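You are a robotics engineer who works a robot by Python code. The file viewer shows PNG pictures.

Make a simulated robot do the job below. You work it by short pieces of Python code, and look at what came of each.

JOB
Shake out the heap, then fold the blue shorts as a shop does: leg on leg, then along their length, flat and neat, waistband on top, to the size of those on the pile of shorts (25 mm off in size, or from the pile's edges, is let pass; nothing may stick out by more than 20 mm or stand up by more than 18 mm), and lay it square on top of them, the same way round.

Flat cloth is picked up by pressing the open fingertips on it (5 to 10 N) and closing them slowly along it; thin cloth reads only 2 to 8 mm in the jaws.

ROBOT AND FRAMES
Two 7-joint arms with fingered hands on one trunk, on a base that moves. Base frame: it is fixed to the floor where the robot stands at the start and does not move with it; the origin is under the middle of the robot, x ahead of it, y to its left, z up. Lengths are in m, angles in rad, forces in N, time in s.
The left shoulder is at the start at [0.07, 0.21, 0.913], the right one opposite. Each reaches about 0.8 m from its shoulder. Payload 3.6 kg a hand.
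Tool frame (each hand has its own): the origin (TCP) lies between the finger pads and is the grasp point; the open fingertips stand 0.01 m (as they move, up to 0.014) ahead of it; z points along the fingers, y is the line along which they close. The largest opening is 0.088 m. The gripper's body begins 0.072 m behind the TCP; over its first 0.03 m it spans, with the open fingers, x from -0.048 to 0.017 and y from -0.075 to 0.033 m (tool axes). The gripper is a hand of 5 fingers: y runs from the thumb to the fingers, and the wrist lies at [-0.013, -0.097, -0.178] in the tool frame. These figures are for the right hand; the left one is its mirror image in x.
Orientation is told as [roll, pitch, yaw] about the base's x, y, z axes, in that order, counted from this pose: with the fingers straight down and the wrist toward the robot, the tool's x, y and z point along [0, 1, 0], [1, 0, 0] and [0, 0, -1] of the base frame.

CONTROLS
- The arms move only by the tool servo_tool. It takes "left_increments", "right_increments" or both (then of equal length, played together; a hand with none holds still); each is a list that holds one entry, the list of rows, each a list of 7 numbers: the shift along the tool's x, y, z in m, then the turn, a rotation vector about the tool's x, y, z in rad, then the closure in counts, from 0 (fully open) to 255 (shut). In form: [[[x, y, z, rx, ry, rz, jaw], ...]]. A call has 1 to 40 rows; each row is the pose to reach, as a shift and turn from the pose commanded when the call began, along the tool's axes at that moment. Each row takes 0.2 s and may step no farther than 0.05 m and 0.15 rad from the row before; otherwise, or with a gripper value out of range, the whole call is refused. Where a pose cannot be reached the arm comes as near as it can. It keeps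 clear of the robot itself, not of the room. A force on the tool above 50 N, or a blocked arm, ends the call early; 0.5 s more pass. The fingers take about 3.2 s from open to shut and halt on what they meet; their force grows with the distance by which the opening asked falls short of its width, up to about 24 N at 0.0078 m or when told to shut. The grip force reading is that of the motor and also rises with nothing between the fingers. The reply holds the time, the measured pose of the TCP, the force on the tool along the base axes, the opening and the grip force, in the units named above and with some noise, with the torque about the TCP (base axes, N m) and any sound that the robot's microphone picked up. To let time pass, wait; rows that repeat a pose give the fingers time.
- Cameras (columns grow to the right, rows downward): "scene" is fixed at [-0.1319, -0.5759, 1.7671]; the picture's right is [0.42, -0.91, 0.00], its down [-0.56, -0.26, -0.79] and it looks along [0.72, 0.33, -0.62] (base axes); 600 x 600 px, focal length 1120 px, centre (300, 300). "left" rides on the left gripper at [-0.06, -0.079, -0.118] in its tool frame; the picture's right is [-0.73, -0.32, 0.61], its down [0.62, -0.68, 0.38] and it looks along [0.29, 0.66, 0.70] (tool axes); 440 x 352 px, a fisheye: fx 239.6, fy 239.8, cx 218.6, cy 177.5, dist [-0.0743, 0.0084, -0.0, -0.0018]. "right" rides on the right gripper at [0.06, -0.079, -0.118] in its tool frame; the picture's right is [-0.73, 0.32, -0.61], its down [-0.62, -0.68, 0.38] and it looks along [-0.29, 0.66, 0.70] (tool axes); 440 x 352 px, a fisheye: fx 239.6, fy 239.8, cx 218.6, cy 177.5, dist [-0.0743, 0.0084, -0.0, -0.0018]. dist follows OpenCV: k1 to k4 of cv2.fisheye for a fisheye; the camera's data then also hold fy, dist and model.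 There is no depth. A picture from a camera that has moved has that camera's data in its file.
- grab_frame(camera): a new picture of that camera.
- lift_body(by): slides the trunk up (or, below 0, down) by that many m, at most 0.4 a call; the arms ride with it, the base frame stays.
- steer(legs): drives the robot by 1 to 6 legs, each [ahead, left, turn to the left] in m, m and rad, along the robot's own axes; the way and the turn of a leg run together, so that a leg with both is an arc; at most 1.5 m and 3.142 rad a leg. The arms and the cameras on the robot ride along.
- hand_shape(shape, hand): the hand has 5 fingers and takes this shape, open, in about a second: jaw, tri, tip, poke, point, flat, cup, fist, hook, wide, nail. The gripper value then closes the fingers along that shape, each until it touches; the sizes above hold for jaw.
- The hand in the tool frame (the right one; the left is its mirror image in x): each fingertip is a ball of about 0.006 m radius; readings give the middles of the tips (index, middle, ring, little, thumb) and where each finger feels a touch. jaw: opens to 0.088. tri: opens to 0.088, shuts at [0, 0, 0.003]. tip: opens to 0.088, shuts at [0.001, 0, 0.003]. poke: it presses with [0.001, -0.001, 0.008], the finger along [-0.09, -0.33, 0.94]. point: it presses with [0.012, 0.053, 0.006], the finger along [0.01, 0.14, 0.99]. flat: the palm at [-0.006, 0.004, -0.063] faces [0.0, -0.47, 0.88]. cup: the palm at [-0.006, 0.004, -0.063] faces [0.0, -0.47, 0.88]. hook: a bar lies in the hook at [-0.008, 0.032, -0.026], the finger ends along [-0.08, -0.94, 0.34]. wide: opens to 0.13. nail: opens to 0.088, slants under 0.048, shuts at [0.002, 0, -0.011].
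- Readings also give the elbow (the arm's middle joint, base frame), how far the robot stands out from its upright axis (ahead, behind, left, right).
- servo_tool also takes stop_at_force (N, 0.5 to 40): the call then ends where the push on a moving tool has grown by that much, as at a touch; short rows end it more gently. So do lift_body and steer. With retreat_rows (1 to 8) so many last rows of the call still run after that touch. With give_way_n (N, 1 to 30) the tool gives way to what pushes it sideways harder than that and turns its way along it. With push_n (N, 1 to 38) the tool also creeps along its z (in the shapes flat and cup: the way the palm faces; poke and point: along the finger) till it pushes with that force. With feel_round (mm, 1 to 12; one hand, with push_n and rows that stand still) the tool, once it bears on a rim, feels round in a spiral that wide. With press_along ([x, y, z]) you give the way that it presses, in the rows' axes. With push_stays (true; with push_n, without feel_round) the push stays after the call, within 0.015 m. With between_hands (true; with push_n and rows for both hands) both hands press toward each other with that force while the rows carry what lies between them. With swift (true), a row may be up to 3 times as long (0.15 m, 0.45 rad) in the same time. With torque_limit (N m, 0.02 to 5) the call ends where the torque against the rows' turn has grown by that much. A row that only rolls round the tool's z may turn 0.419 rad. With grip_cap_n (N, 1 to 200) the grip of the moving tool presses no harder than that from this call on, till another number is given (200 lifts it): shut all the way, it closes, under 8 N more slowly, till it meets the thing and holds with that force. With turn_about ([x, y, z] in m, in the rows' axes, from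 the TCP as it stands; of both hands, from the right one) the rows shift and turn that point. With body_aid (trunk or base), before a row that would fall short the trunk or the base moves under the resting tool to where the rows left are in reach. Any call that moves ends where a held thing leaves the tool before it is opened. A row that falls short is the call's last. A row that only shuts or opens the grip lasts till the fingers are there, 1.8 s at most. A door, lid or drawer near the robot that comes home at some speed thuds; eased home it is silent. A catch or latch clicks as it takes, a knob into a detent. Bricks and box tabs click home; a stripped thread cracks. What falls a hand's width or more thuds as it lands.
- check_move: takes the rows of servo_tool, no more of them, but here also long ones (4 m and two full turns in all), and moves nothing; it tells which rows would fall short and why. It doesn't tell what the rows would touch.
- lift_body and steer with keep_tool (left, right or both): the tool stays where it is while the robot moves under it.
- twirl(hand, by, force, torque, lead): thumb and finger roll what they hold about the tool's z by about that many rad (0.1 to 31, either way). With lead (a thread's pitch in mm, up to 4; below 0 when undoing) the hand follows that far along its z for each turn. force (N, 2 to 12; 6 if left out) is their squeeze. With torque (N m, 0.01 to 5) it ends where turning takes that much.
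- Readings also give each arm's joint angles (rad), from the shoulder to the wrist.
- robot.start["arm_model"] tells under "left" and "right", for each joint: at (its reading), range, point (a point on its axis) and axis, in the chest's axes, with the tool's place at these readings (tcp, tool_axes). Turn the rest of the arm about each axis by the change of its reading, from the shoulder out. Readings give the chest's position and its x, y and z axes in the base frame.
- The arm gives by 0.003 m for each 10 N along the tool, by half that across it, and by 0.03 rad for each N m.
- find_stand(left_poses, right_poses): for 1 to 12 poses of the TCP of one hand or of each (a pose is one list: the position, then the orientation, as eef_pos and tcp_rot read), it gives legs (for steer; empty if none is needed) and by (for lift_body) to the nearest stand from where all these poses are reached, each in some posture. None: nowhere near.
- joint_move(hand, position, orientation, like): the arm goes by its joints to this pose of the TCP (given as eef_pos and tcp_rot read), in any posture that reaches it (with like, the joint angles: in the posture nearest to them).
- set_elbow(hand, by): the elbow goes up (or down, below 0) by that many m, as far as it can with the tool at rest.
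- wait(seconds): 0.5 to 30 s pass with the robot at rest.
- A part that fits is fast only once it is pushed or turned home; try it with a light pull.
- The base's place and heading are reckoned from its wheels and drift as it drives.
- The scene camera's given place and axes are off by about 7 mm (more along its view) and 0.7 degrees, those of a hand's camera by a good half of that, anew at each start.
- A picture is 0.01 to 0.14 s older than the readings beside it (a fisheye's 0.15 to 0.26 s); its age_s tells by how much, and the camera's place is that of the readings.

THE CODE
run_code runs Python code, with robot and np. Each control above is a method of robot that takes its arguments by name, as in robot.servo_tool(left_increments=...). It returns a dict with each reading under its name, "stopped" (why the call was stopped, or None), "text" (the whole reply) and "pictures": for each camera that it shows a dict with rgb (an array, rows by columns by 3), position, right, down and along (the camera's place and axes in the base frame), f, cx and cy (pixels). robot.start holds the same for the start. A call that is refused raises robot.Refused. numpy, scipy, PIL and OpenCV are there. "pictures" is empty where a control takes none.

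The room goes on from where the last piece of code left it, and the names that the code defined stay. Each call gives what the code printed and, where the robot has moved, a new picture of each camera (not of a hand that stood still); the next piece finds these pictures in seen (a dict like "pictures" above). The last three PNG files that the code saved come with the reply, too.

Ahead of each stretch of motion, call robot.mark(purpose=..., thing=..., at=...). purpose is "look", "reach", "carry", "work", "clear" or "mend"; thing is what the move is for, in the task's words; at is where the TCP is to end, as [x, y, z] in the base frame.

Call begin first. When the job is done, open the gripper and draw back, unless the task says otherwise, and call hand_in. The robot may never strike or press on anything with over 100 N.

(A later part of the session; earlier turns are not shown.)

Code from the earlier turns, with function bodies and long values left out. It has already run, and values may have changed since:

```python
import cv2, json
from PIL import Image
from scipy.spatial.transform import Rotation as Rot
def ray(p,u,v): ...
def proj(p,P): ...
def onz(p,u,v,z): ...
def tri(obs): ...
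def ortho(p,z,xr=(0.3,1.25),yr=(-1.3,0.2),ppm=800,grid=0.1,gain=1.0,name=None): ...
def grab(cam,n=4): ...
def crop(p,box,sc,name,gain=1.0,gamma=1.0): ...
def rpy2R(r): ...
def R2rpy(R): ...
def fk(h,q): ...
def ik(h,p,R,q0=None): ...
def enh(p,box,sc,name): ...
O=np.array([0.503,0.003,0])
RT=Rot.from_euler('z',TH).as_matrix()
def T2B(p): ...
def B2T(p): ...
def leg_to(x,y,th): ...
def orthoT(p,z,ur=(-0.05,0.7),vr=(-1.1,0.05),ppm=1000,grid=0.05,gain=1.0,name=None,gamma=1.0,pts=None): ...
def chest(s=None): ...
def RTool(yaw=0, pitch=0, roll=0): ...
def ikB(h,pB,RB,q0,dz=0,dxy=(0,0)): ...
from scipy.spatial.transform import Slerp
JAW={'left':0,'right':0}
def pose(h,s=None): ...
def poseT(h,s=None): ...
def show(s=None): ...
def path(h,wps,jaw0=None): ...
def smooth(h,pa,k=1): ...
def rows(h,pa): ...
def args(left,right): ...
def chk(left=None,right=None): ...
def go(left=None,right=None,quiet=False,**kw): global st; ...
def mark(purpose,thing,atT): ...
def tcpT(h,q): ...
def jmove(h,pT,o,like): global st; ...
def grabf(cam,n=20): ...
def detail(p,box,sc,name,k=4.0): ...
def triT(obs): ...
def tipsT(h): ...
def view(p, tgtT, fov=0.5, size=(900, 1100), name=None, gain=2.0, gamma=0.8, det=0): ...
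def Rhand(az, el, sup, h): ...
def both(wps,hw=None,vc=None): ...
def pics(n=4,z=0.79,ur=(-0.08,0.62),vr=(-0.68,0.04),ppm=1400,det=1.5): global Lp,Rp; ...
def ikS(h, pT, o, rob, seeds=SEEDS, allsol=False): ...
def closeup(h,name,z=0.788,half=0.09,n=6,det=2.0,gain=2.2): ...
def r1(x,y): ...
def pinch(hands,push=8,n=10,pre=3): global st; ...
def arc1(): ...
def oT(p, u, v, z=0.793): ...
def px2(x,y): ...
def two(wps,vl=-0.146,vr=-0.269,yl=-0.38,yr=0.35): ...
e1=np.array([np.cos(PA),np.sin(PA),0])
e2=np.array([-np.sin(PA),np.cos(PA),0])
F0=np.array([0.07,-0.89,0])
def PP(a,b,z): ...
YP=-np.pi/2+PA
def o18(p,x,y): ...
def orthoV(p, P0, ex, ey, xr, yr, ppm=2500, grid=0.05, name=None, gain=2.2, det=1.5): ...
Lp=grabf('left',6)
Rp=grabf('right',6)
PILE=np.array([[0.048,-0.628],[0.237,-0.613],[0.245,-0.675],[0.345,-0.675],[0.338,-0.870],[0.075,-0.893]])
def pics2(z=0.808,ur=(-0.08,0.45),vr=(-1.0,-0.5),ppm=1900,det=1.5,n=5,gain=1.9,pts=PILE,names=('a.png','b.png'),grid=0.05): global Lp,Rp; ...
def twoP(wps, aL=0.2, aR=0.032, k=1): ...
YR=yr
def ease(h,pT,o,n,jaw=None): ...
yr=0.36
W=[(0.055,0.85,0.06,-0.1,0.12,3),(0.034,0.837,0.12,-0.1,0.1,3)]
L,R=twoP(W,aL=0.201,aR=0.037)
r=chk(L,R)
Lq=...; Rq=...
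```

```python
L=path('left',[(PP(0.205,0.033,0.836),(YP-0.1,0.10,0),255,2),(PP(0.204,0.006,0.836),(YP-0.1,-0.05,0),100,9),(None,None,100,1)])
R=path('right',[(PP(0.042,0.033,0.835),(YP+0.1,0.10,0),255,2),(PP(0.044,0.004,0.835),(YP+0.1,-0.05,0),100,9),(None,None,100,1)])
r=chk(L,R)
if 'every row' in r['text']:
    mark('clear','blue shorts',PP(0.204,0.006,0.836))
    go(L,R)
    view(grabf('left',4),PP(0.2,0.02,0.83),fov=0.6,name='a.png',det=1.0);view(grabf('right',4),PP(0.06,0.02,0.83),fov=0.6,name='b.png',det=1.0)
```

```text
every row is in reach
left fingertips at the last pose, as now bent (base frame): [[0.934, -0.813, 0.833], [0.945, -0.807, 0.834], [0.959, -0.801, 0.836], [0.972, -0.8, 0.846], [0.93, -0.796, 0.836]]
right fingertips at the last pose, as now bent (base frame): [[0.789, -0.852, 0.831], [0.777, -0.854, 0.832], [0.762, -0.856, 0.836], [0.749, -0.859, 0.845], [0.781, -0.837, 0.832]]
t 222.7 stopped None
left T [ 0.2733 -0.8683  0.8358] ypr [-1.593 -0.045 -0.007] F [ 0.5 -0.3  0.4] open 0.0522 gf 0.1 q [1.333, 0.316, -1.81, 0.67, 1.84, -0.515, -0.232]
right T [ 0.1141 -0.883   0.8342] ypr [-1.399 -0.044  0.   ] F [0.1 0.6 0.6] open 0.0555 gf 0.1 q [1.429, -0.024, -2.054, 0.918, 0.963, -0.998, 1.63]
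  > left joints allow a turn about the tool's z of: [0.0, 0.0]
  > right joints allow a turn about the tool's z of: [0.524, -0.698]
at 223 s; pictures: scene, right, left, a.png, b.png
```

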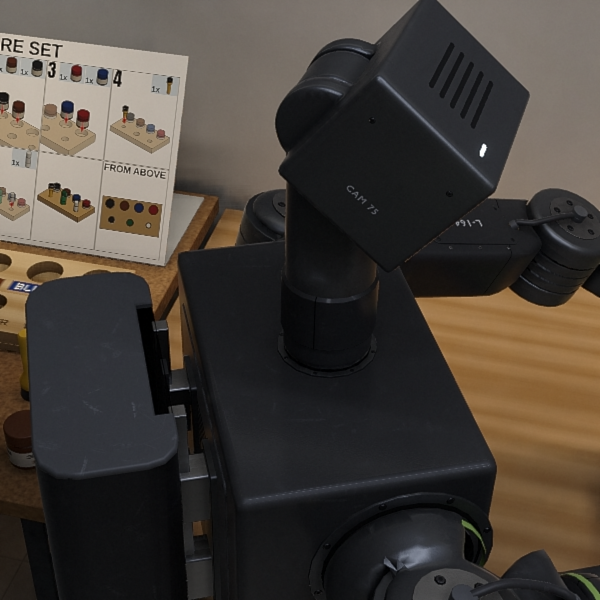

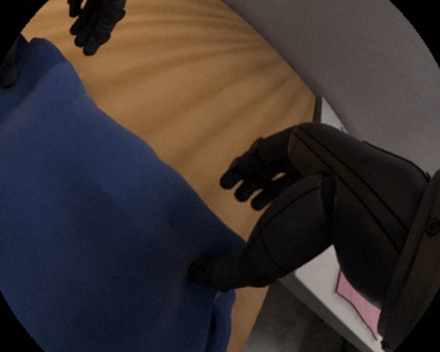

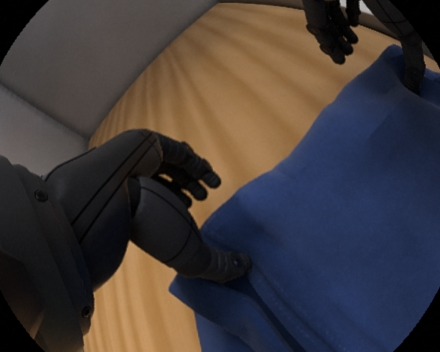

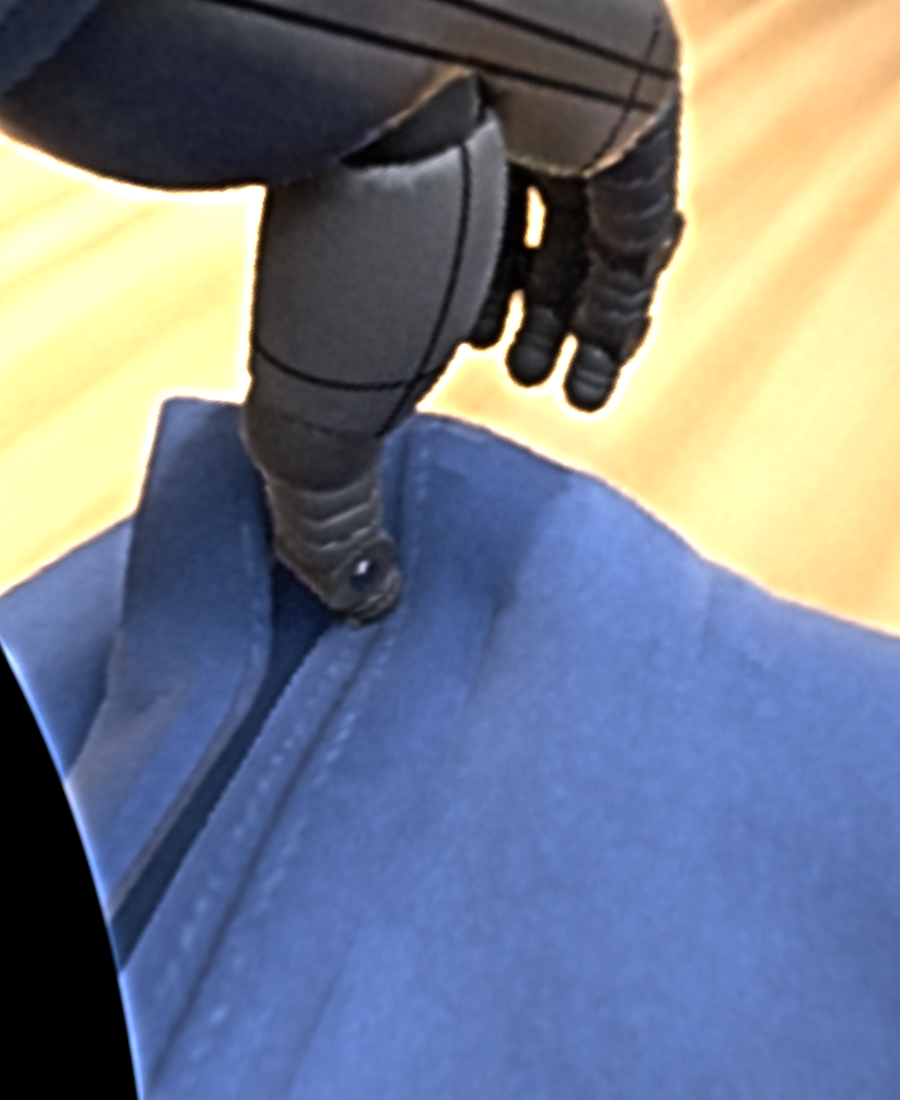

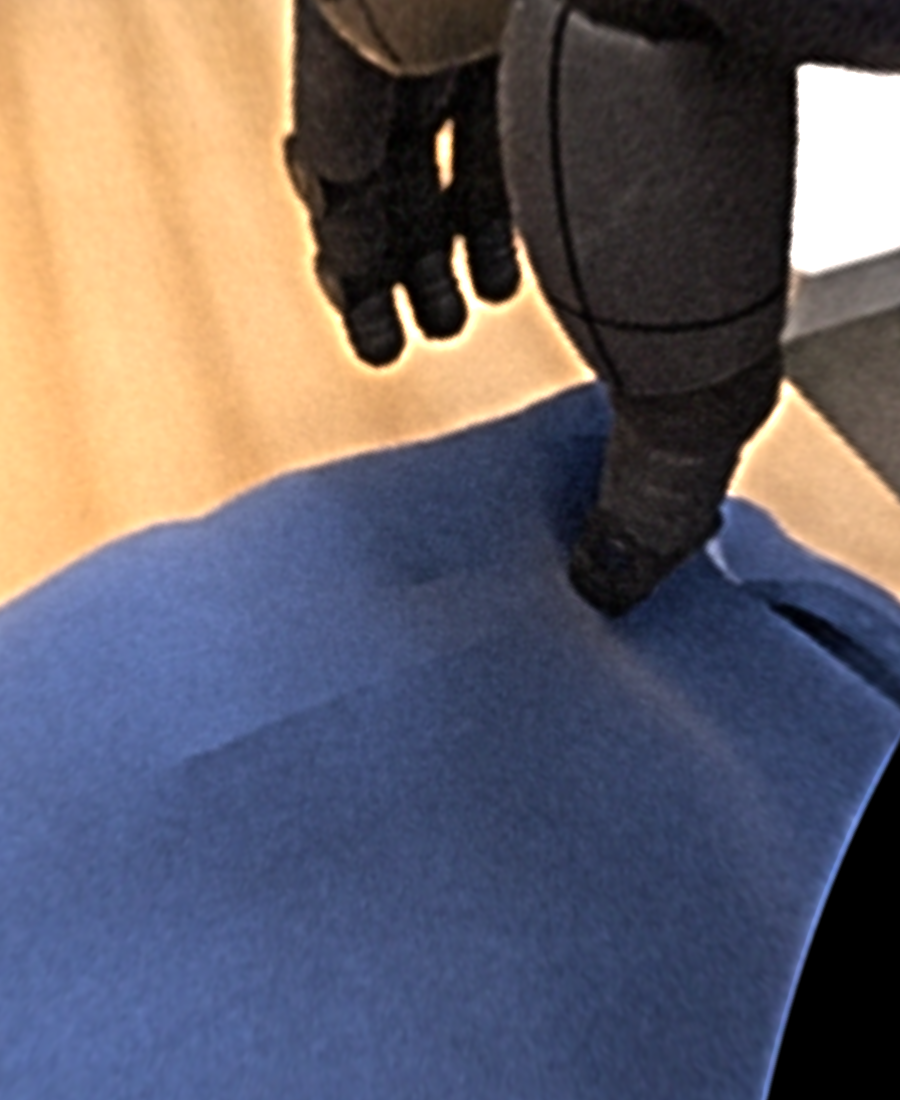

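```python
for pz,bb,zz in ((0.0,0.20,0.94),(-0.1,0.21,0.94),(-0.15,0.22,0.94)):
    L=smooth('left',path('left',[(PP(0.204,0.006,0.87),None,100,3),(PP(0.22,0.08,0.925),(YP-0.1,pz,0),None,4),(PP(0.25,bb,zz),(YP-0.05,pz,0),None,6)]),1)
    R=smooth('right',path('right',[(PP(0.044,0.004,0.87),None,100,3),(PP(0.03,0.08,0.925),(YP+0.15,pz,0),None,4),(PP(0.0,bb,zz),(YP+0.3,pz,0),None,6)]),1)
    r=chk(L,R)
    if 'every row' in r['text']:
        mark('clear','blue shorts',PP(0.25,bb,zz))
        go(L,R)
        pics2(vr=(-0.98,-0.53),ur=(-0.02,0.42),z=0.82,ppm=2200)
        break
```

```text
every row is in reach
left fingertips at the last pose, as now bent (base frame): [[0.931, -0.632, 0.937], [0.944, -0.628, 0.937], [0.958, -0.626, 0.939], [0.971, -0.625, 0.95], [0.921, -0.566, 0.938]]
right fingertips at the last pose, as now bent (base frame): [[0.709, -0.69, 0.937], [0.697, -0.697, 0.937], [0.685, -0.705, 0.94], [0.675, -0.713, 0.95], [0.669, -0.637, 0.937]]
t 226.8 stopped None
left T [ 0.304  -0.6711  0.9404] ypr [-1.544  0.     0.   ] F [-0.2 -0.4  0.5] open 0.0522 gf 0.0 q [1.815, 1.073, -2.114, 1.806, 1.332, -0.613, 0.44]
right T [ 0.0551 -0.6899  0.9398] ypr [-1.197 -0.005  0.   ] F [-0.   0.3  0. ] open 0.0525 gf 0.1 q [1.845, 0.143, -2.072, 1.969, 1.005, -1.299, 2.084]
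  > left joints allow a turn about the tool's z of: [1.571, -2.094]
  > right joints allow a turn about the tool's z of: [1.222, -1.222]
at 227 s; pictures: scene, right, left, a.png, b.png
```

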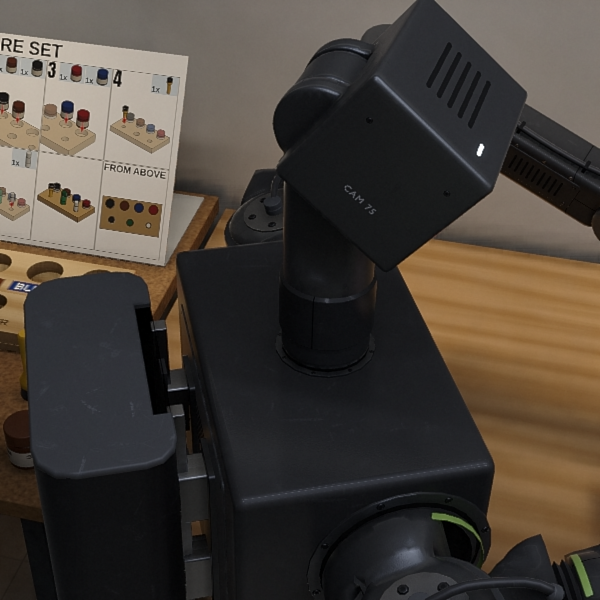

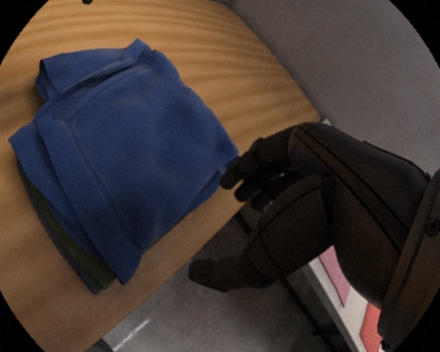

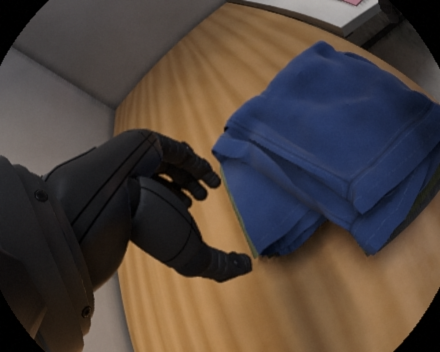

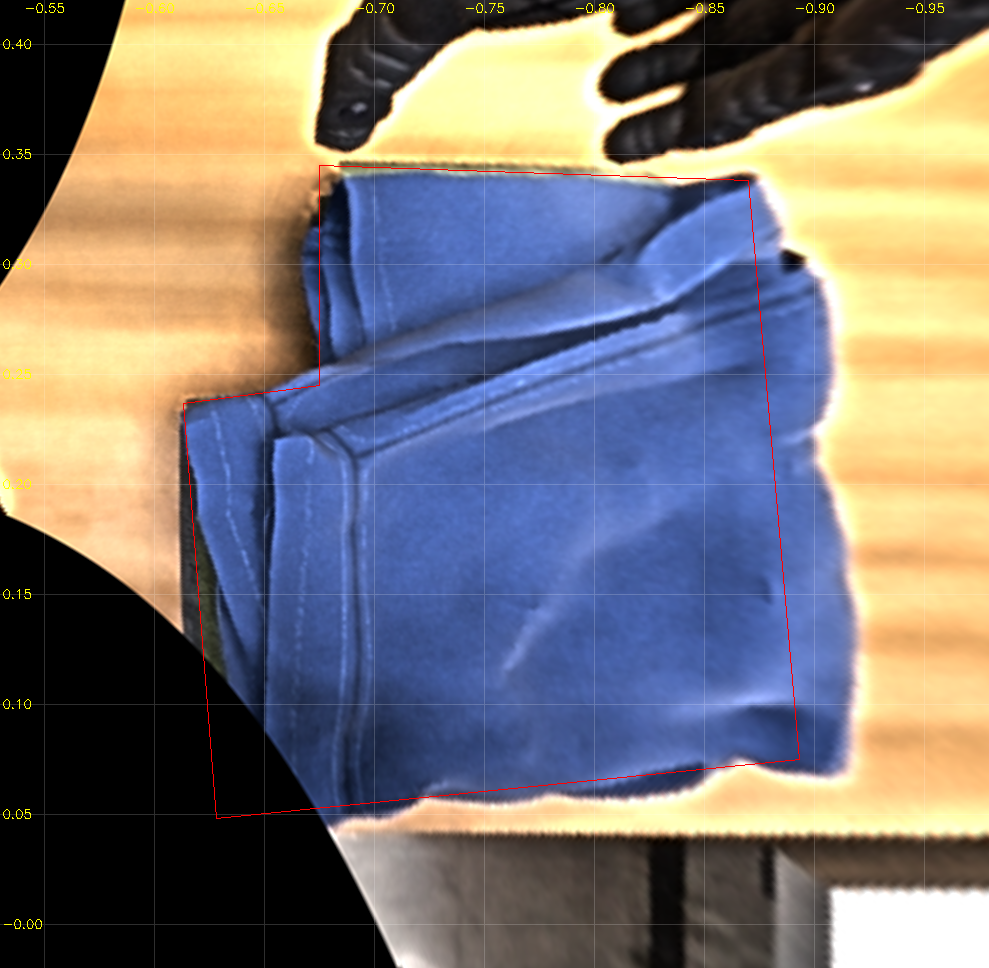

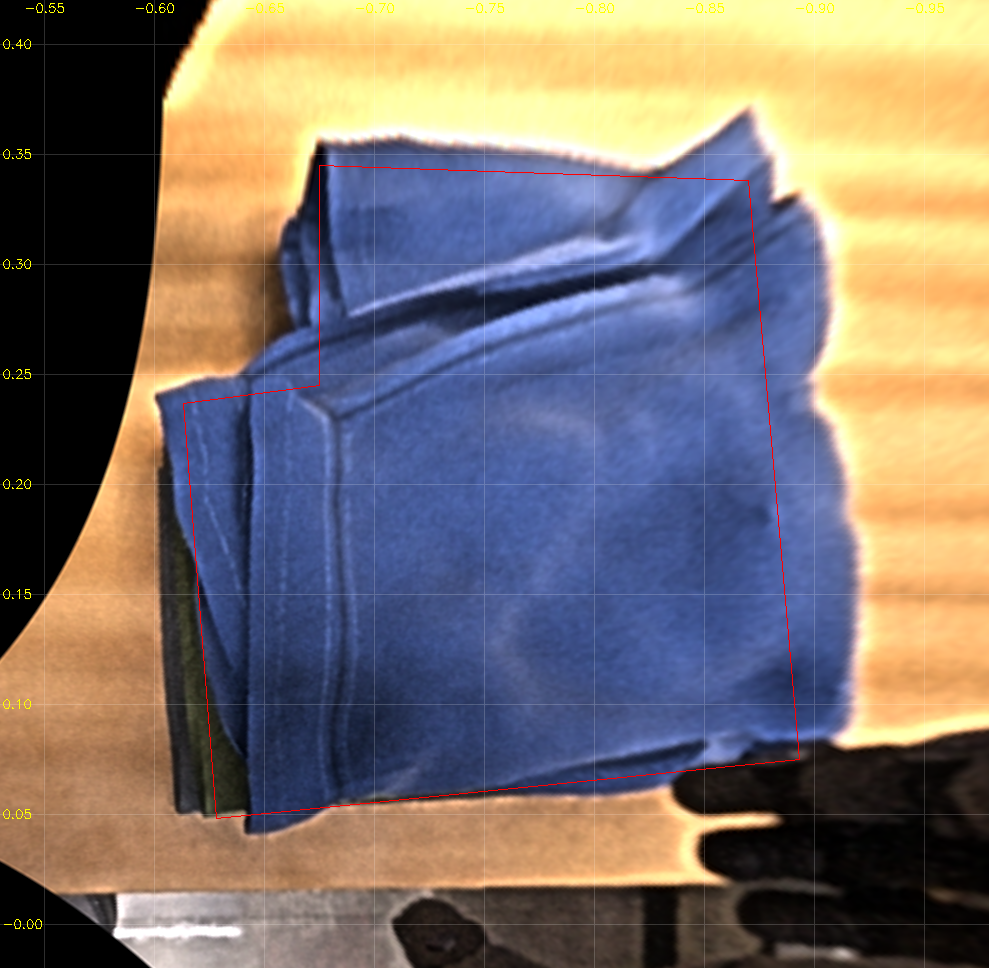

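```python
Lp=grabf('left',10);Rp=grabf('right',10)
VL=view(Lp,PP(0.15,0.15,0.82),fov=0.62,size=(1200,1000),name='a.png',det=1.2,gain=2.0)
VR=view(Rp,PP(0.15,0.15,0.82),fov=0.62,size=(1200,1000),name='b.png',det=1.2,gain=2.4)
print(B2T(Lp['position']),B2T(Rp['position']))
L1,R1=Lp,Rp
```

```text
[ 0.24146088 -0.5934822   1.0587    ] [ 0.08205479 -0.59368051  1.058     ]
at 227 s; pictures: a.png, b.png
```

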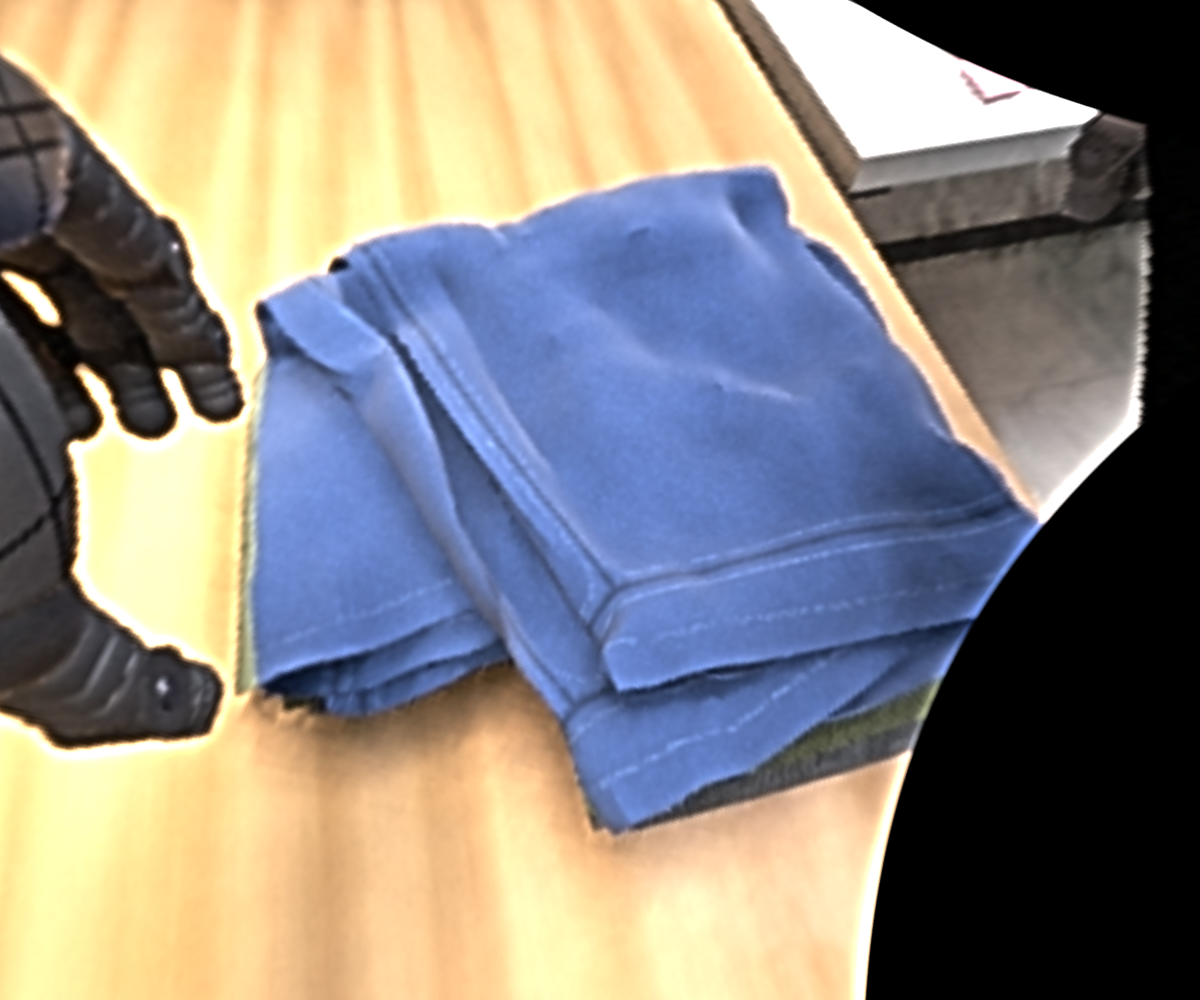

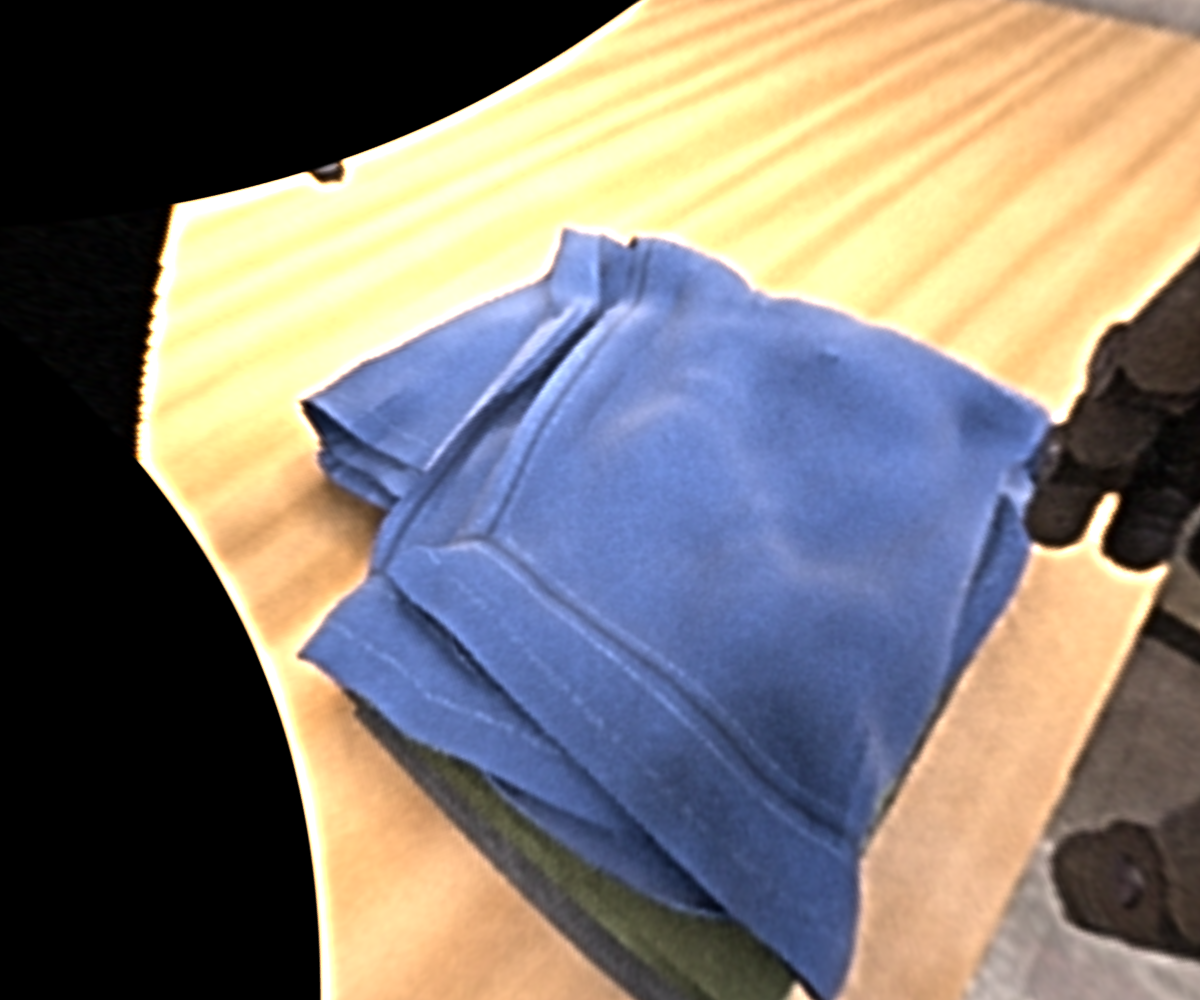

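```python
def ab(P):
    d=np.array(P)-F0; return np.array([d@e1,d@e2,P[2]]).round(3)
F={'top junction':((617,590),(487,540)),'top band corner':((620,692),(388,572)),'low band corner':((620,830),(302,656)),'low junction':((570,715),(374,572)),
'hem outer':((260,686),(304,402)),'fold far inner':((260,305),(565,231)),'fold outer layer':((347,257),(636,239)),'fold near':((772,170),(1048,415)),
'spot':((640,234),(828,357)),'notch':((497,228),(755,291)),'pile waist far':((595,826),(356,710)),'band cross':((835,716),(484,772)),'flap knee':((385,350),(598,303))}
for k,(a,b) in F.items():
    P,e=triT([(VL,*a),(VR,*b)]); print(k,P,ab(P),np.round(e,4))
```

```text
top junction [ 0.2144 -0.677   0.844 ] [0.16  0.202 0.844] [0.0035 0.0035]
top band corner [ 0.2227 -0.6414  0.8542] [0.171 0.236 0.854] [0.0038 0.0038]
low band corner [ 0.2306 -0.6064  0.8334] [0.181 0.271 0.833] [0.0053 0.0053]
low junction [ 0.2379 -0.642   0.8377] [0.186 0.235 0.838] [0.0043 0.0043]
hem outer [ 0.3279 -0.6714  0.8445] [0.274 0.199 0.844] [0.0041 0.0041]
fold far inner [ 0.3236 -0.8267  0.8568] [0.258 0.044 0.857] [0.0009 0.0009]
fold outer layer [ 0.2873 -0.8411  0.8611] [0.22  0.032 0.861] [0.001 0.001]
fold near [ 0.0868 -0.8752  0.8466] [0.018 0.013 0.847] [0.0006 0.0006]
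spot [ 0.1675 -0.8259  0.8626] [0.102 0.057 0.863] [0. 0.]
notch [ 0.224  -0.8566  0.8522] [0.156 0.022 0.852] [0.0003 0.0003]
pile waist far [ 0.2361 -0.6129  0.7675] [0.186 0.264 0.768] [0.0077 0.0077]
band cross [ 0.1557 -0.623   0.8306] [0.105 0.26  0.831] [0.0045 0.0045]
flap knee [ 0.2796 -0.8041  0.8451] [0.215 0.07  0.845] [0.0002 0.0002]
at 227 s; pictures: none, as the robot has not moved
```

```python
def oimg(p,z,ur,vr,ppm):
    us=ur[1]-np.arange(int((ur[1]-ur[0])*ppm))/ppm; vs=vr[1]-np.arange(int((vr[1]-vr[0])*ppm))/ppm
    U,V=np.meshgrid(us,vs,indexing='ij'); Z=z if np.ndim(z) else np.full_like(U,z); P=np.stack([U,V,Z],-1)@RT.T+O
    uv=proj(p,P).astype(np.float32)
    return cv2.remap(p['f32'],uv[...,0],uv[...,1],cv2.INTER_CUBIC),U,V
ur=(-0.05,0.68);vr=(-1.3,-0.5)
A,U,V=oimg(L1,0.783,ur,vr,1000);B,_,_=oimg(R1,0.783,ur,vr,1000)
def hp(a,s=12):
    g=np.log(np.clip(a.mean(2),1,None)); return cv2.GaussianBlur(g,(0,0),1.0)-cv2.GaussianBlur(g,(0,0),s)
Image.fromarray(np.clip(128+900*np.hstack([hp(A),hp(B)]),0,255).astype(np.uint8)).save('a.png')
```

```text
at 227 s; pictures: a.png
```

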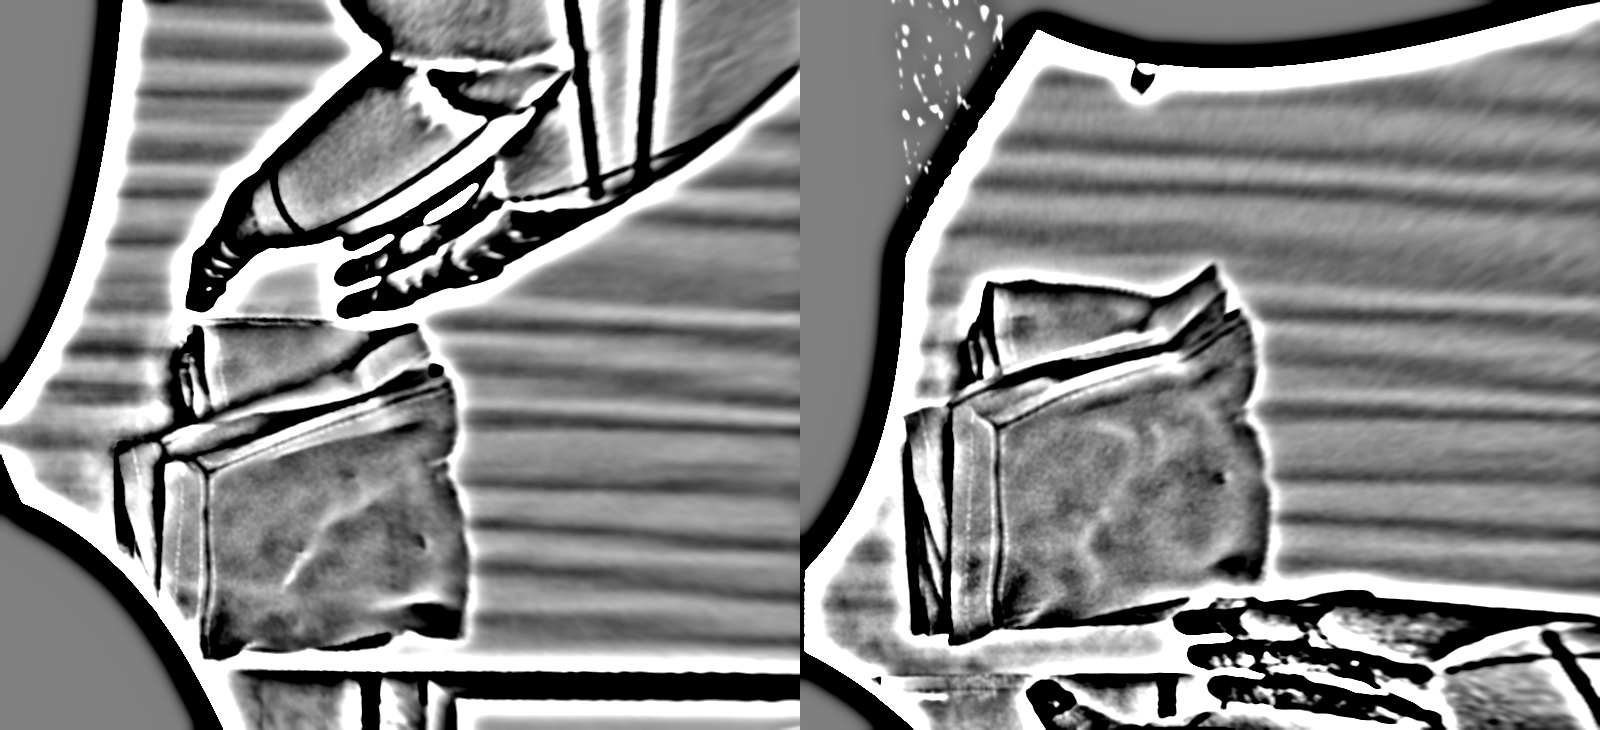

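```python
from scipy.optimize import least_squares
from scipy import ndimage as ndi
def corr(p,x):
    # x: rotvec(3) and shift(3) in the camera's own axes
    M=np.array([p['right'],p['down'],p['along']]).T; M2=M@Rot.from_rotvec(x[:3]).as_matrix()
    q=dict(p); q['right'],q['down'],q['along']=M2.T; q['position']=np.array(p['position'])+M@x[3:6]; return q
def woodmask(a):
    m=(a[...,0]>1.25*a[...,2]+8)&(a[...,0]>45); return cv2.erode(m.astype(np.uint8),np.ones((7,7),np.uint8))>0
def hpm(a,m,s=10):
    g=np.log(np.clip(a.mean(2),1,None))*m; w=m.astype(np.float32)
    return (ndi.gaussian_filter(g,(1,4))/np.maximum(ndi.gaussian_filter(w,(1,4)),1e-3)-ndi.gaussian_filter(g,(s,4))/np.maximum(ndi.gaussian_filter(w,(s,4)),1e-3))*m
def table_matches(Lp,Rp,ur=(0.02,0.68),vr=(-1.3,-0.3),z=0.783,hw=(35,15),show_=True):
    A,U,V=oimg(Lp,z,ur,vr,1000);B,_,_=oimg(Rp,z,ur,vr,1000)
    ma,mb=woodmask(A),woodmask(B); ha,hb=hpm(A,ma),hpm(B,mb); out=[]
    for r in range(hw[0]+15,A.shape[0]-hw[0]-15,25):
        for c in range(hw[1],A.shape[1]-hw[1],30):
            sa=(slice(r-hw[0],r+hw[0]),slice(c-hw[1],c+hw[1]))
            if ma[sa].mean()<0.98 or mb[sa].mean()<0.98: continue
            pa=ha[sa].mean(1); cs=[]
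            for d in range(-14,15):
                pb=hb[r-hw[0]+d:r+hw[0]+d,sa[1]].mean(1); cs.append(np.corrcoef(pa,pb)[0,1])
            cs=np.nan_to_num(np.array(cs)); i=cs.argmax()
            if cs[i]>0.85 and 0<i<28:
                d=i-14+0.5*(cs[i-1]-cs[i+1])/(cs[i-1]-2*cs[i]+cs[i+1])
                P=np.array([U[r,c],V[r,c],z]); Q=P-np.array([d/1000,0,0])
                out.append((proj(Lp,T2B(P)),proj(Rp,T2B(Q)),P,d,cs[i]))
    return out
TM=table_matches(L1,R1)
for m in TM: print(m[2][:2].round(2),round(m[3],1),round(m[4],2),end=' | ')
```

```text
[ 0.53 -0.7 ] -11.8 0.99 | [ 0.51 -0.7 ] -11.4 0.99 | [ 0.48 -0.68] -10.7 0.98 | [ 0.46 -0.68] -10.3 0.99 | [ 0.43 -0.64] -8.7 0.98 | [ 0.4  -0.64] -8.5 0.98 | [ 0.4  -1.06] -13.4 0.98 | [ 0.4 -1.1] -12.8 0.99 | [ 0.4  -1.12] -12.3 0.99 | [ 0.38 -0.64] -7.7 0.99 | [ 0.38 -1.03] -11.4 0.99 | [ 0.38 -1.06] -11.5 0.99 | [ 0.38 -1.1 ] -12.6 0.99 | [ 0.38 -1.12] -12.5 0.99 | [ 0.36 -0.64] -6.0 0.98 | [ 0.36 -0.98] -11.1 0.98 | [ 0.36 -1.  ] -10.9 0.99 | [ 0.36 -1.03] -11.1 0.99 | [ 0.36 -1.06] -11.3 0.99 | [ 0.36 -1.1 ] -12.5 0.99 | [ 0.36 -1.12] -12.5 0.99 | [ 0.36 -1.16] -13.5 0.99 | [ 0.33 -0.64] -4.9 0.97 | [ 0.33 -0.98] -10.5 0.99 | [ 0.33 -1.  ] -10.5 0.99 | [ 0.33 -1.03] -10.8 0.99 | [ 0.33 -1.06] -11.2 1.0 | [ 0.33 -1.1 ] -12.4 0.99 | [ 0.33 -1.12] -12.6 0.99 | [ 0.33 -1.16] -13.0 0.99 | [ 0.33 -1.18] -13.2 0.98 | [ 0.31 -0.98] -9.5 0.98 | [ 0.31 -1.  ] -9.5 0.99 | [ 0.31 -1.03] -9.9 0.99 | [ 0.31 -1.06] -10.6 1.0 | [ 0.31 -1.1 ] -11.0 0.99 | [ 0.31 -1.12] -11.9 1.0 | [ 0.31 -1.16] -11.9 0.98 | [ 0.31 -1.18] -12.1 0.99 | [ 0.31 -1.22] -12.9 0.99 | [ 0.31 -1.24] -13.0 0.98 | [ 0.31 -1.27] -13.2 0.99 | [ 0.28 -1.  ] -9.0 1.0 | [ 0.28 -1.03] -9.3 0.99 | [ 0.28 -1.06] -9.8 0.99 | [ 0.28 -1.1 ] -10.6 0.99 | [ 0.28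 -1.12] -10.8 0.99 | [ 0.28 -1.16] -11.3 0.99 | [ 0.28 -1.18] -11.9 0.99 | [ 0.28 -1.22] -12.4 0.99 | [ 0.28 -1.24] -12.6 0.99 | [ 0.28 -1.27] -13.0 1.0 | [ 0.26 -1.  ] -8.8 1.0 | [ 0.26 -1.03] -9.2 1.0 | [ 0.26 -1.06] -9.7 0.99 | [ 0.26 -1.1 ] -10.6 0.99 | [ 0.26 -1.12] -10.6 0.99 | [ 0.26 -1.16] -11.3 0.99 | [ 0.26 -1.18] -11.9 0.99 | [ 0.26 -1.22] -12.4 0.99 | [ 0.26 -1.24] -12.7 0.99 | [ 0.26 -1.27] -13.0 1.0 | [ 0.23 -1.  ] -8.6 0.99 | [ 0.23 -1.03] -8.8 1.0 | [ 0.23 -1.06] -9.0 1.0 | [ 0.23 -1.1 ] -10.3 0.98 | [ 0.23 -1.12] -10.4 0.99 | [ 0.23 -1.16] -11.0 0.99 | [ 0.23 -1.18] -11.4 0.98 | [ 0.23 -1.22] -12.1 0.99 | [ 0.23 -1.24] -12.8 0.99 | [ 0.23 -1.27] -13.0 0.99 | [ 0.21 -1.  ] -7.1 0.99 | [ 0.21 -1.03] -8.1 0.99 | [ 0.21 -1.06] -8.6 0.99 | [ 0.21 -1.1 ] -8.6 0.98 | [ 0.21 -1.12] -9.9 0.99 | [ 0.21 -1.16] -10.5 0.98 | [ 0.21 -1.18] -10.5 0.98 | [ 0.21 -1.22] -11.1 0.99 | [ 0.21 -1.24] -11.9 0.98 | [ 0.21 -1.27] -12.1 0.97 | [ 0.18 -1.  ] -6.5 0.99 | [ 0.18 -1.03] -7.7 0.99 | [ 0.18 -1.06] -8.2 0.99 | [ 0.18 -1.1 ] -8.4 0.99 | [ 0.18 -1.12] -9.6 0.98 | [ 0.18 -1.16] -10.3 0.98 | [ 0.18 -1.18] -10.4 0.98 | [ 0.18 -1.22] -10.8 0.99 | [ 0.18 -1.24] -11.5 0.99 | [ 0.18 -1.27] -11.7 0.98 | [ 0.16 -1.  ] -6.1 0.99 | [ 0.16 -1.03] -7.1 0.98 | [ 0.16 -1.06] -7.8 0.99 | [ 0.16 -1.1 ] -8.0 1.0 | [ 0.16 -1.12] -8.8 0.98 | [ 0.16 -1.16] -9.9 0.97 | [ 0.16 -1.18] -10.4 0.99 | [ 0.16 -1.22] -10.8 0.99 | [ 0.16 -1.24] -10.8 0.99 | [ 0.16 -1.27] -11.0 1.0 | [ 0.13 -1.  ] -5.6 0.99 | [ 0.13 -1.03] -6.5 0.98 | [ 0.13 -1.06] -7.1 0.98 | [ 0.13 -1.1 ] -7.5 0.99 | [ 0.13 -1.12] -7.6 0.98 | [ 0.13 -1.16] -8.6 0.97 | [ 0.13 -1.18] -9.4 0.98 | [ 0.13 -1.22] -10.2 0.98 | [ 0.13 -1.24] -10.6 0.99 | [ 0.13 -1.27] -11.0 1.0 | [ 0.11 -1.24] -10.3 0.99 | [ 0.11 -1.27] -10.9 0.99 |
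at 227 s; pictures: none, as the robot has not moved
```

```python
def v2px(Vw,p,uv):
    o,d=ray(Vw,*uv); return proj(p,o+d)
FP={k:(v2px(VL,L1,a),v2px(VR,R1,b)) for k,(a,b) in F.items() if k not in ('pile waist far',)}
CAL=[(L1,R1,TM,FP)]
def resid(x):
    r=[]
    for (l,rr,tm,fp) in CAL:
        l2,r2=corr(l,x[:6]),corr(rr,x[6:])
        for a,b,*_ in tm:
            pa=B2T(onz(l2,*a,0.783)); pb=B2T(onz(r2,*b,0.783)); d=np.linalg.norm(pa-B2T(l2['position']))
            r.append((pa[0]-pb[0])/(0.002*d/0.3)*(1.0 if pa[1]<-0.9 else 2.5))
        for k,(a,b) in fp.items():
            o1,d1=ray(l2,*a);o2,d2=ray(r2,*b); n=np.cross(d1,d2); n/=np.linalg.norm(n); r.append((o1-o2)@n/0.0012)
    r+=list(x[[0,1,2,6,7,8]]/0.005)+list(x[[3,4,5,9,10,11]]/0.0025)
    return np.array(r)
sol=least_squares(resid,np.zeros(12),loss='soft_l1'); X=sol.x; print(X.round(4), np.round(resid(X)[-24:],1), resid(X)[:-24].std())
CX={'left':X[:6],'right':X[6:]}
L1c,R1c=corr(L1,X[:6]),corr(R1,X[6:])
for k,(a,b) in FP.items():
    P,e=triT([(L1c,*a),(R1c,*b)]); print(k,P,ab(P),np.round(e,4))
```

```text
[-0.0094  0.0003 -0.0029 -0.0006  0.0003 -0.0047 -0.0039  0.0017  0.0059
 -0.0004  0.0001  0.0077] [ 0.5 -0.4  0.5  0.1  0.  -0.3  0.6 -0.3 -0.3 -0.   0.6 -2.6 -1.9  0.1
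 -0.6 -0.8  0.3  1.2 -0.2  0.1 -1.9 -0.2  0.   3.1] 0.18072090567063956
top junction [ 0.2133 -0.6796  0.8383] [0.159 0.199 0.838] [0.0003 0.0003]
top band corner [ 0.2218 -0.6435  0.8488] [0.17  0.234 0.849] [0.0002 0.0002]
low band corner [ 0.2301 -0.6076  0.8283] [0.181 0.27  0.828] [0.0003 0.0003]
low junction [ 0.2377 -0.6441  0.8312] [0.186 0.233 0.831] [0. 0.]
hem outer [ 0.3357 -0.6771  0.8304] [0.281 0.192 0.83 ] [0. 0.]
fold far inner [ 0.3319 -0.8422  0.8424] [0.265 0.028 0.842] [0.0002 0.0002]
fold outer layer [ 0.292  -0.8549  0.849 ] [0.224 0.018 0.849] [0.0004 0.0004]
fold near [ 0.0851 -0.8778  0.8434] [0.016 0.011 0.843] [0.0002 0.0002]
spot [ 0.1659 -0.831   0.8573] [0.1   0.052 0.857] [0.0002 0.0002]
notch [ 0.2245 -0.8665  0.8432] [0.156 0.012 0.843] [0. 0.]
band cross [ 0.1539 -0.624   0.8298] [0.104 0.259 0.83 ] [0.0004 0.0004]
flap knee [ 0.2832 -0.8148  0.8334] [0.218 0.059 0.833] [0.0016 0.0016]
at 227 s; pictures: none, as the robot has not moved
```

```python
import matplotlib; matplotlib.use('Agg')
```

```text
Traceback (most recent call last):
  File "code102", line 1, in <module>
    import matplotlib; matplotlib.use('Agg')
    ^^^^^^^^^^^^^^^^^
ModuleNotFoundError: No module named 'matplotlib'
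at 227 s; pictures: none, as the robot has not moved
```

```python
def gc(h,n=10): return corr(grabf(h,n),CX[h])
def oimgP(p,z,ar,br,ppm,key='f32'):
    # pile frame: rows = a descending, cols = b descending
    As=ar[1]-np.arange(int((ar[1]-ar[0])*ppm))/ppm; Bs=br[1]-np.arange(int((br[1]-br[0])*ppm))/ppm
    A_,B_=np.meshgrid(As,Bs,indexing='ij'); Z=z if np.ndim(z) else np.full_like(A_,z)
    P=(F0+A_[...,None]*e1+B_[...,None]*e2+Z[...,None]*np.array([0,0,1.]))@RT.T+O
    uv=proj(p,P).astype(np.float32)
    return cv2.remap(p[key],uv[...,0],uv[...,1],cv2.INTER_CUBIC),A_,B_
def sweep(Lp,Rp,zs=np.arange(0.78,0.885,0.0015),ar=(-0.04,0.33),br=(-0.04,0.32),ppm=1000,s1=0.9,s2=4,w=7):
    for p in (Lp,Rp): p['lg']=np.log(np.clip(p['f32'].sum(2),3,None)).astype(np.float32)
    C=[]
    for z in zs:
        a,A_,B_=oimgP(Lp,z,ar,br,ppm,'lg'); b,_,_=oimgP(Rp,z,ar,br,ppm,'lg')
        a=cv2.GaussianBlur(a,(0,0),s1)-cv2.GaussianBlur(a,(0,0),s2); b=cv2.GaussianBlur(b,(0,0),s1)-cv2.GaussianBlur(b,(0,0),s2)
        a=a/np.sqrt(cv2.GaussianBlur(a*a,(0,0),4)+1e-6); b=b/np.sqrt(cv2.GaussianBlur(b*b,(0,0),4)+1e-6)
        G=lambda x:cv2.GaussianBlur(x,(0,0),w)
        C.append(G(a*b)/np.sqrt(G(a*a)*G(b*b)+1e-9))
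    C=np.array(C); return C,zs,A_,B_
def sgm(C,p1=0.012,p2=0.5):
    D=(1-C).transpose(1,2,0)[::2,::2].astype(np.float32); S=np.zeros_like(D)
    def run(D):
        Lr=np.empty_like(D); Lr[0]=D[0]
        for i in range(1,len(D)):
            pv=Lr[i-1]; m=pv.min(-1,keepdims=True); best=np.minimum(pv,m+p2*8)
            for k in (1,2,3):
                pad=np.pad(pv,((0,0),(k,k)),constant_values=1e3); best=np.minimum(best,np.minimum(pad[:,:-2*k],pad[:,2*k:])+p1*8*k*k)
            Lr[i]=D[i]+best-m
        return Lr
    S+=run(D)+run(D[::-1])[::-1]; Dt=D.transpose(1,0,2); S+=(run(Dt)+run(Dt[::-1])[::-1]).transpose(1,0,2)
    return cv2.resize(S.argmin(-1).astype(np.float32),(C.shape[2],C.shape[1]),interpolation=cv2.INTER_NEAREST).astype(int)
PILEab=np.array([ab([*p,0])[:2] for p in PILE])
def drawP(im,ar,br,ppm,grid=0.05,poly=True):
    im=im.copy(); ov=im.copy()
    for x in np.arange(np.ceil(ar[0]/grid)*grid,ar[1],grid):
        r=int(round((ar[1]-x)*ppm)); cv2.line(ov,(0,r),(im.shape[1],r),(255,255,255),1)
    for y in np.arange(np.ceil(br[0]/grid)*grid,br[1],grid):
        c=int(round((br[1]-y)*ppm)); cv2.line(ov,(c,0),(c,im.shape[0]),(255,255,255),1)
    im=cv2.addWeighted(im,0.8,ov,0.2,0)
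    for x in np.arange(np.ceil(ar[0]/grid)*grid,ar[1],grid):
        r=int(round((ar[1]-x)*ppm)); cv2.putText(im,f'{x:.2f}',(2,r+4),0,0.45,(255,255,0),1)
    for y in np.arange(np.ceil(br[0]/grid)*grid,br[1],grid):
        c=int(round((br[1]-y)*ppm)); cv2.putText(im,f'{y:.2f}',(c-20,12),0,0.45,(255,255,0),1)
    if poly: cv2.polylines(im,[np.array([[(br[1]-q[1])*ppm,(ar[1]-q[0])*ppm] for q in PILEab]).round().astype(np.int32)],True,(255,0,0),1)
    return im
def hmap(Lp,Rp,name='a.png',name2='b.png',ar=(-0.04,0.33),br=(-0.04,0.32),**kw):
    C,zs,A_,B_=sweep(Lp,Rp,ar=ar,br=br,**kw); I=sgm(C); H=cv2.medianBlur(zs[I].astype(np.float32),5); conf=np.take_along_axis(C,I[None],0)[0]
    col=cv2.applyColorMap(np.clip((H-0.80)/0.07*255,0,255).astype(np.uint8),cv2.COLORMAP_JET)[...,::-1].astype(float)
    col*=np.clip(conf/0.4,0.25,1)[...,None]
    im=drawP(cv2.resize(col.astype(np.uint8),None,fx=2.7,fy=2.7,interpolation=cv2.INTER_NEAREST),ar,br,2700)
    for r in range(10,H.shape[0],20):
        for c in range(10,H.shape[1],20):
            if conf[r,c]>0.25: cv2.putText(im,f'{(H[r,c]-0.8)*1000:.0f}',(int(c*2.7)-9,int(r*2.7)+5),0,0.48,(0,0,0),2); cv2.putText(im,f'{(H[r,c]-0.8)*1000:.0f}',(int(c*2.7)-9,int(r*2.7)+5),0,0.48,(255,255,255),1)
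    Image.fromarray(im).save(name)
    Hb=cv2.resize(cv2.GaussianBlur(H,(0,0),1.5),(int((br[1]-br[0])*2700),int((ar[1]-ar[0])*2700)))
    a,_,_=oimgP(Lp,Hb,ar,br,2700); b,_,_=oimgP(Rp,Hb,ar,br,2700); m=(a*2.0+b*2.4)/2
    g=np.log(np.clip(m.mean(2),0,None)+3); m=m*np.exp(np.clip(1.5*(g-cv2.GaussianBlur(g,(0,0),10)),-0.35,0.35))[...,None]
    Image.fromarray(drawP(np.clip(m,0,255).astype(np.uint8),ar,br,2700)).save(name2)
    return H,conf,A_,B_
L2,R2=gc('left',40),gc('right',40)
H,conf,A_,B_=hmap(L2,R2)
```

```text
at 227 s; pictures: a.png, b.png
```

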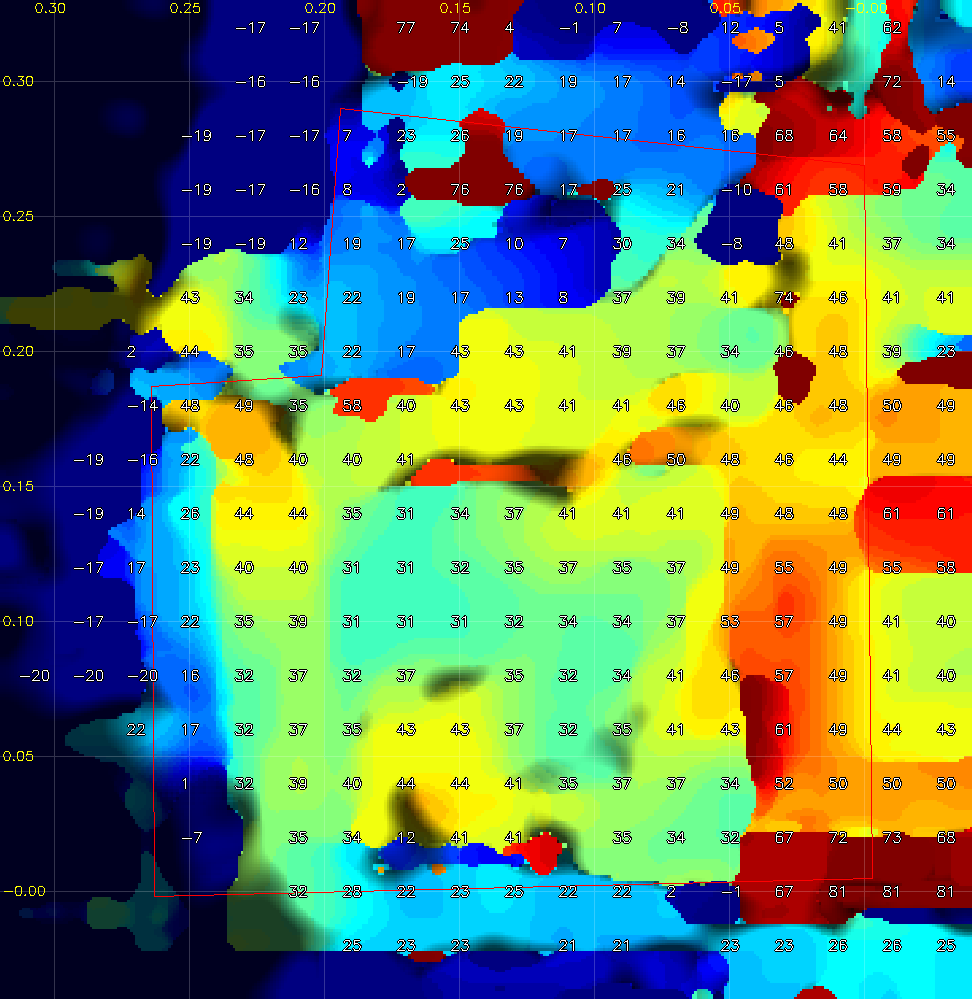

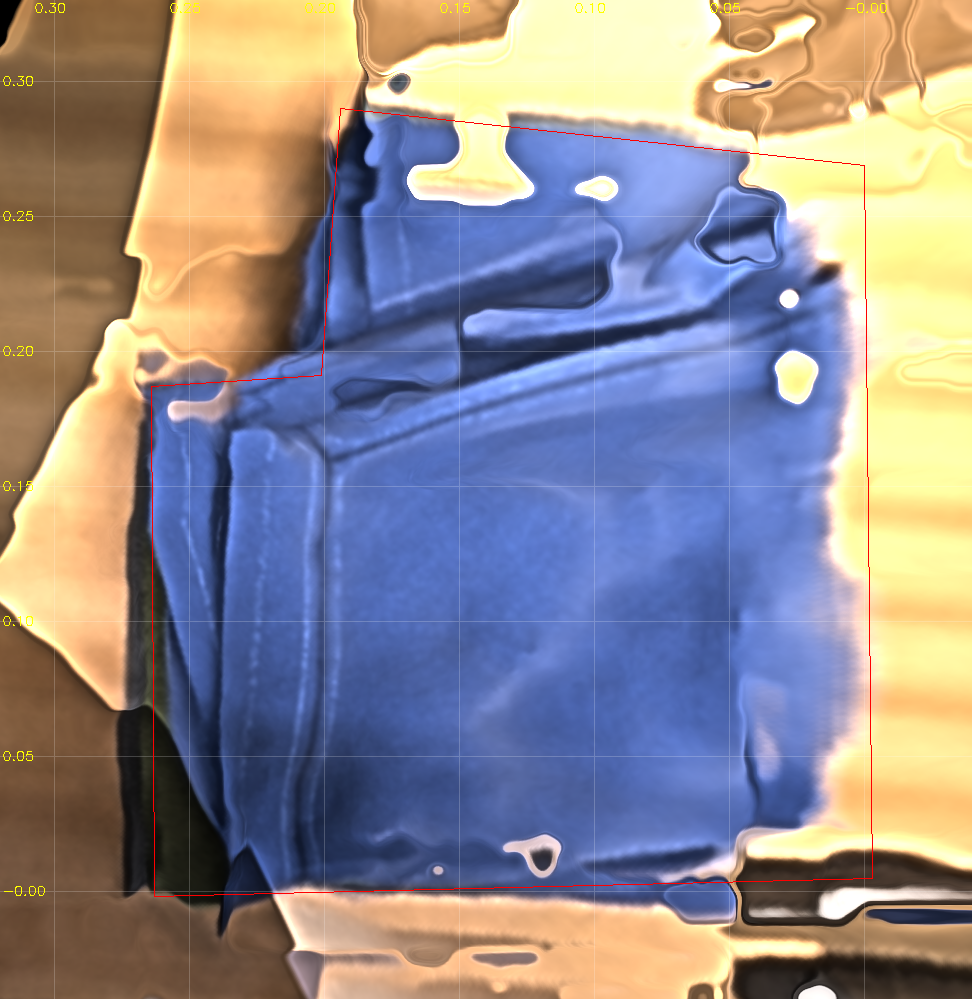

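```python
Lqc,Rqc=corr(Lq,CX['left']),corr(Rq,CX['right'])
c=np.array([0.275,-0.83,0.86])
VA=view(Lqc,c,fov=0.5,size=(900,900),name='a.png',det=1.0,gain=3.5)
VB=view(Rqc,c+[0,-0.0,0],fov=0.33,size=(900,900),name='b.png',det=1.0,gain=4.5)
VC=view(L2,PP(0.19,0.2,0.835),fov=0.33,size=(1100,900),name='c.png',det=1.5,gain=2.2)
```

```text
at 227 s; pictures: a.png, b.png, c.png
```

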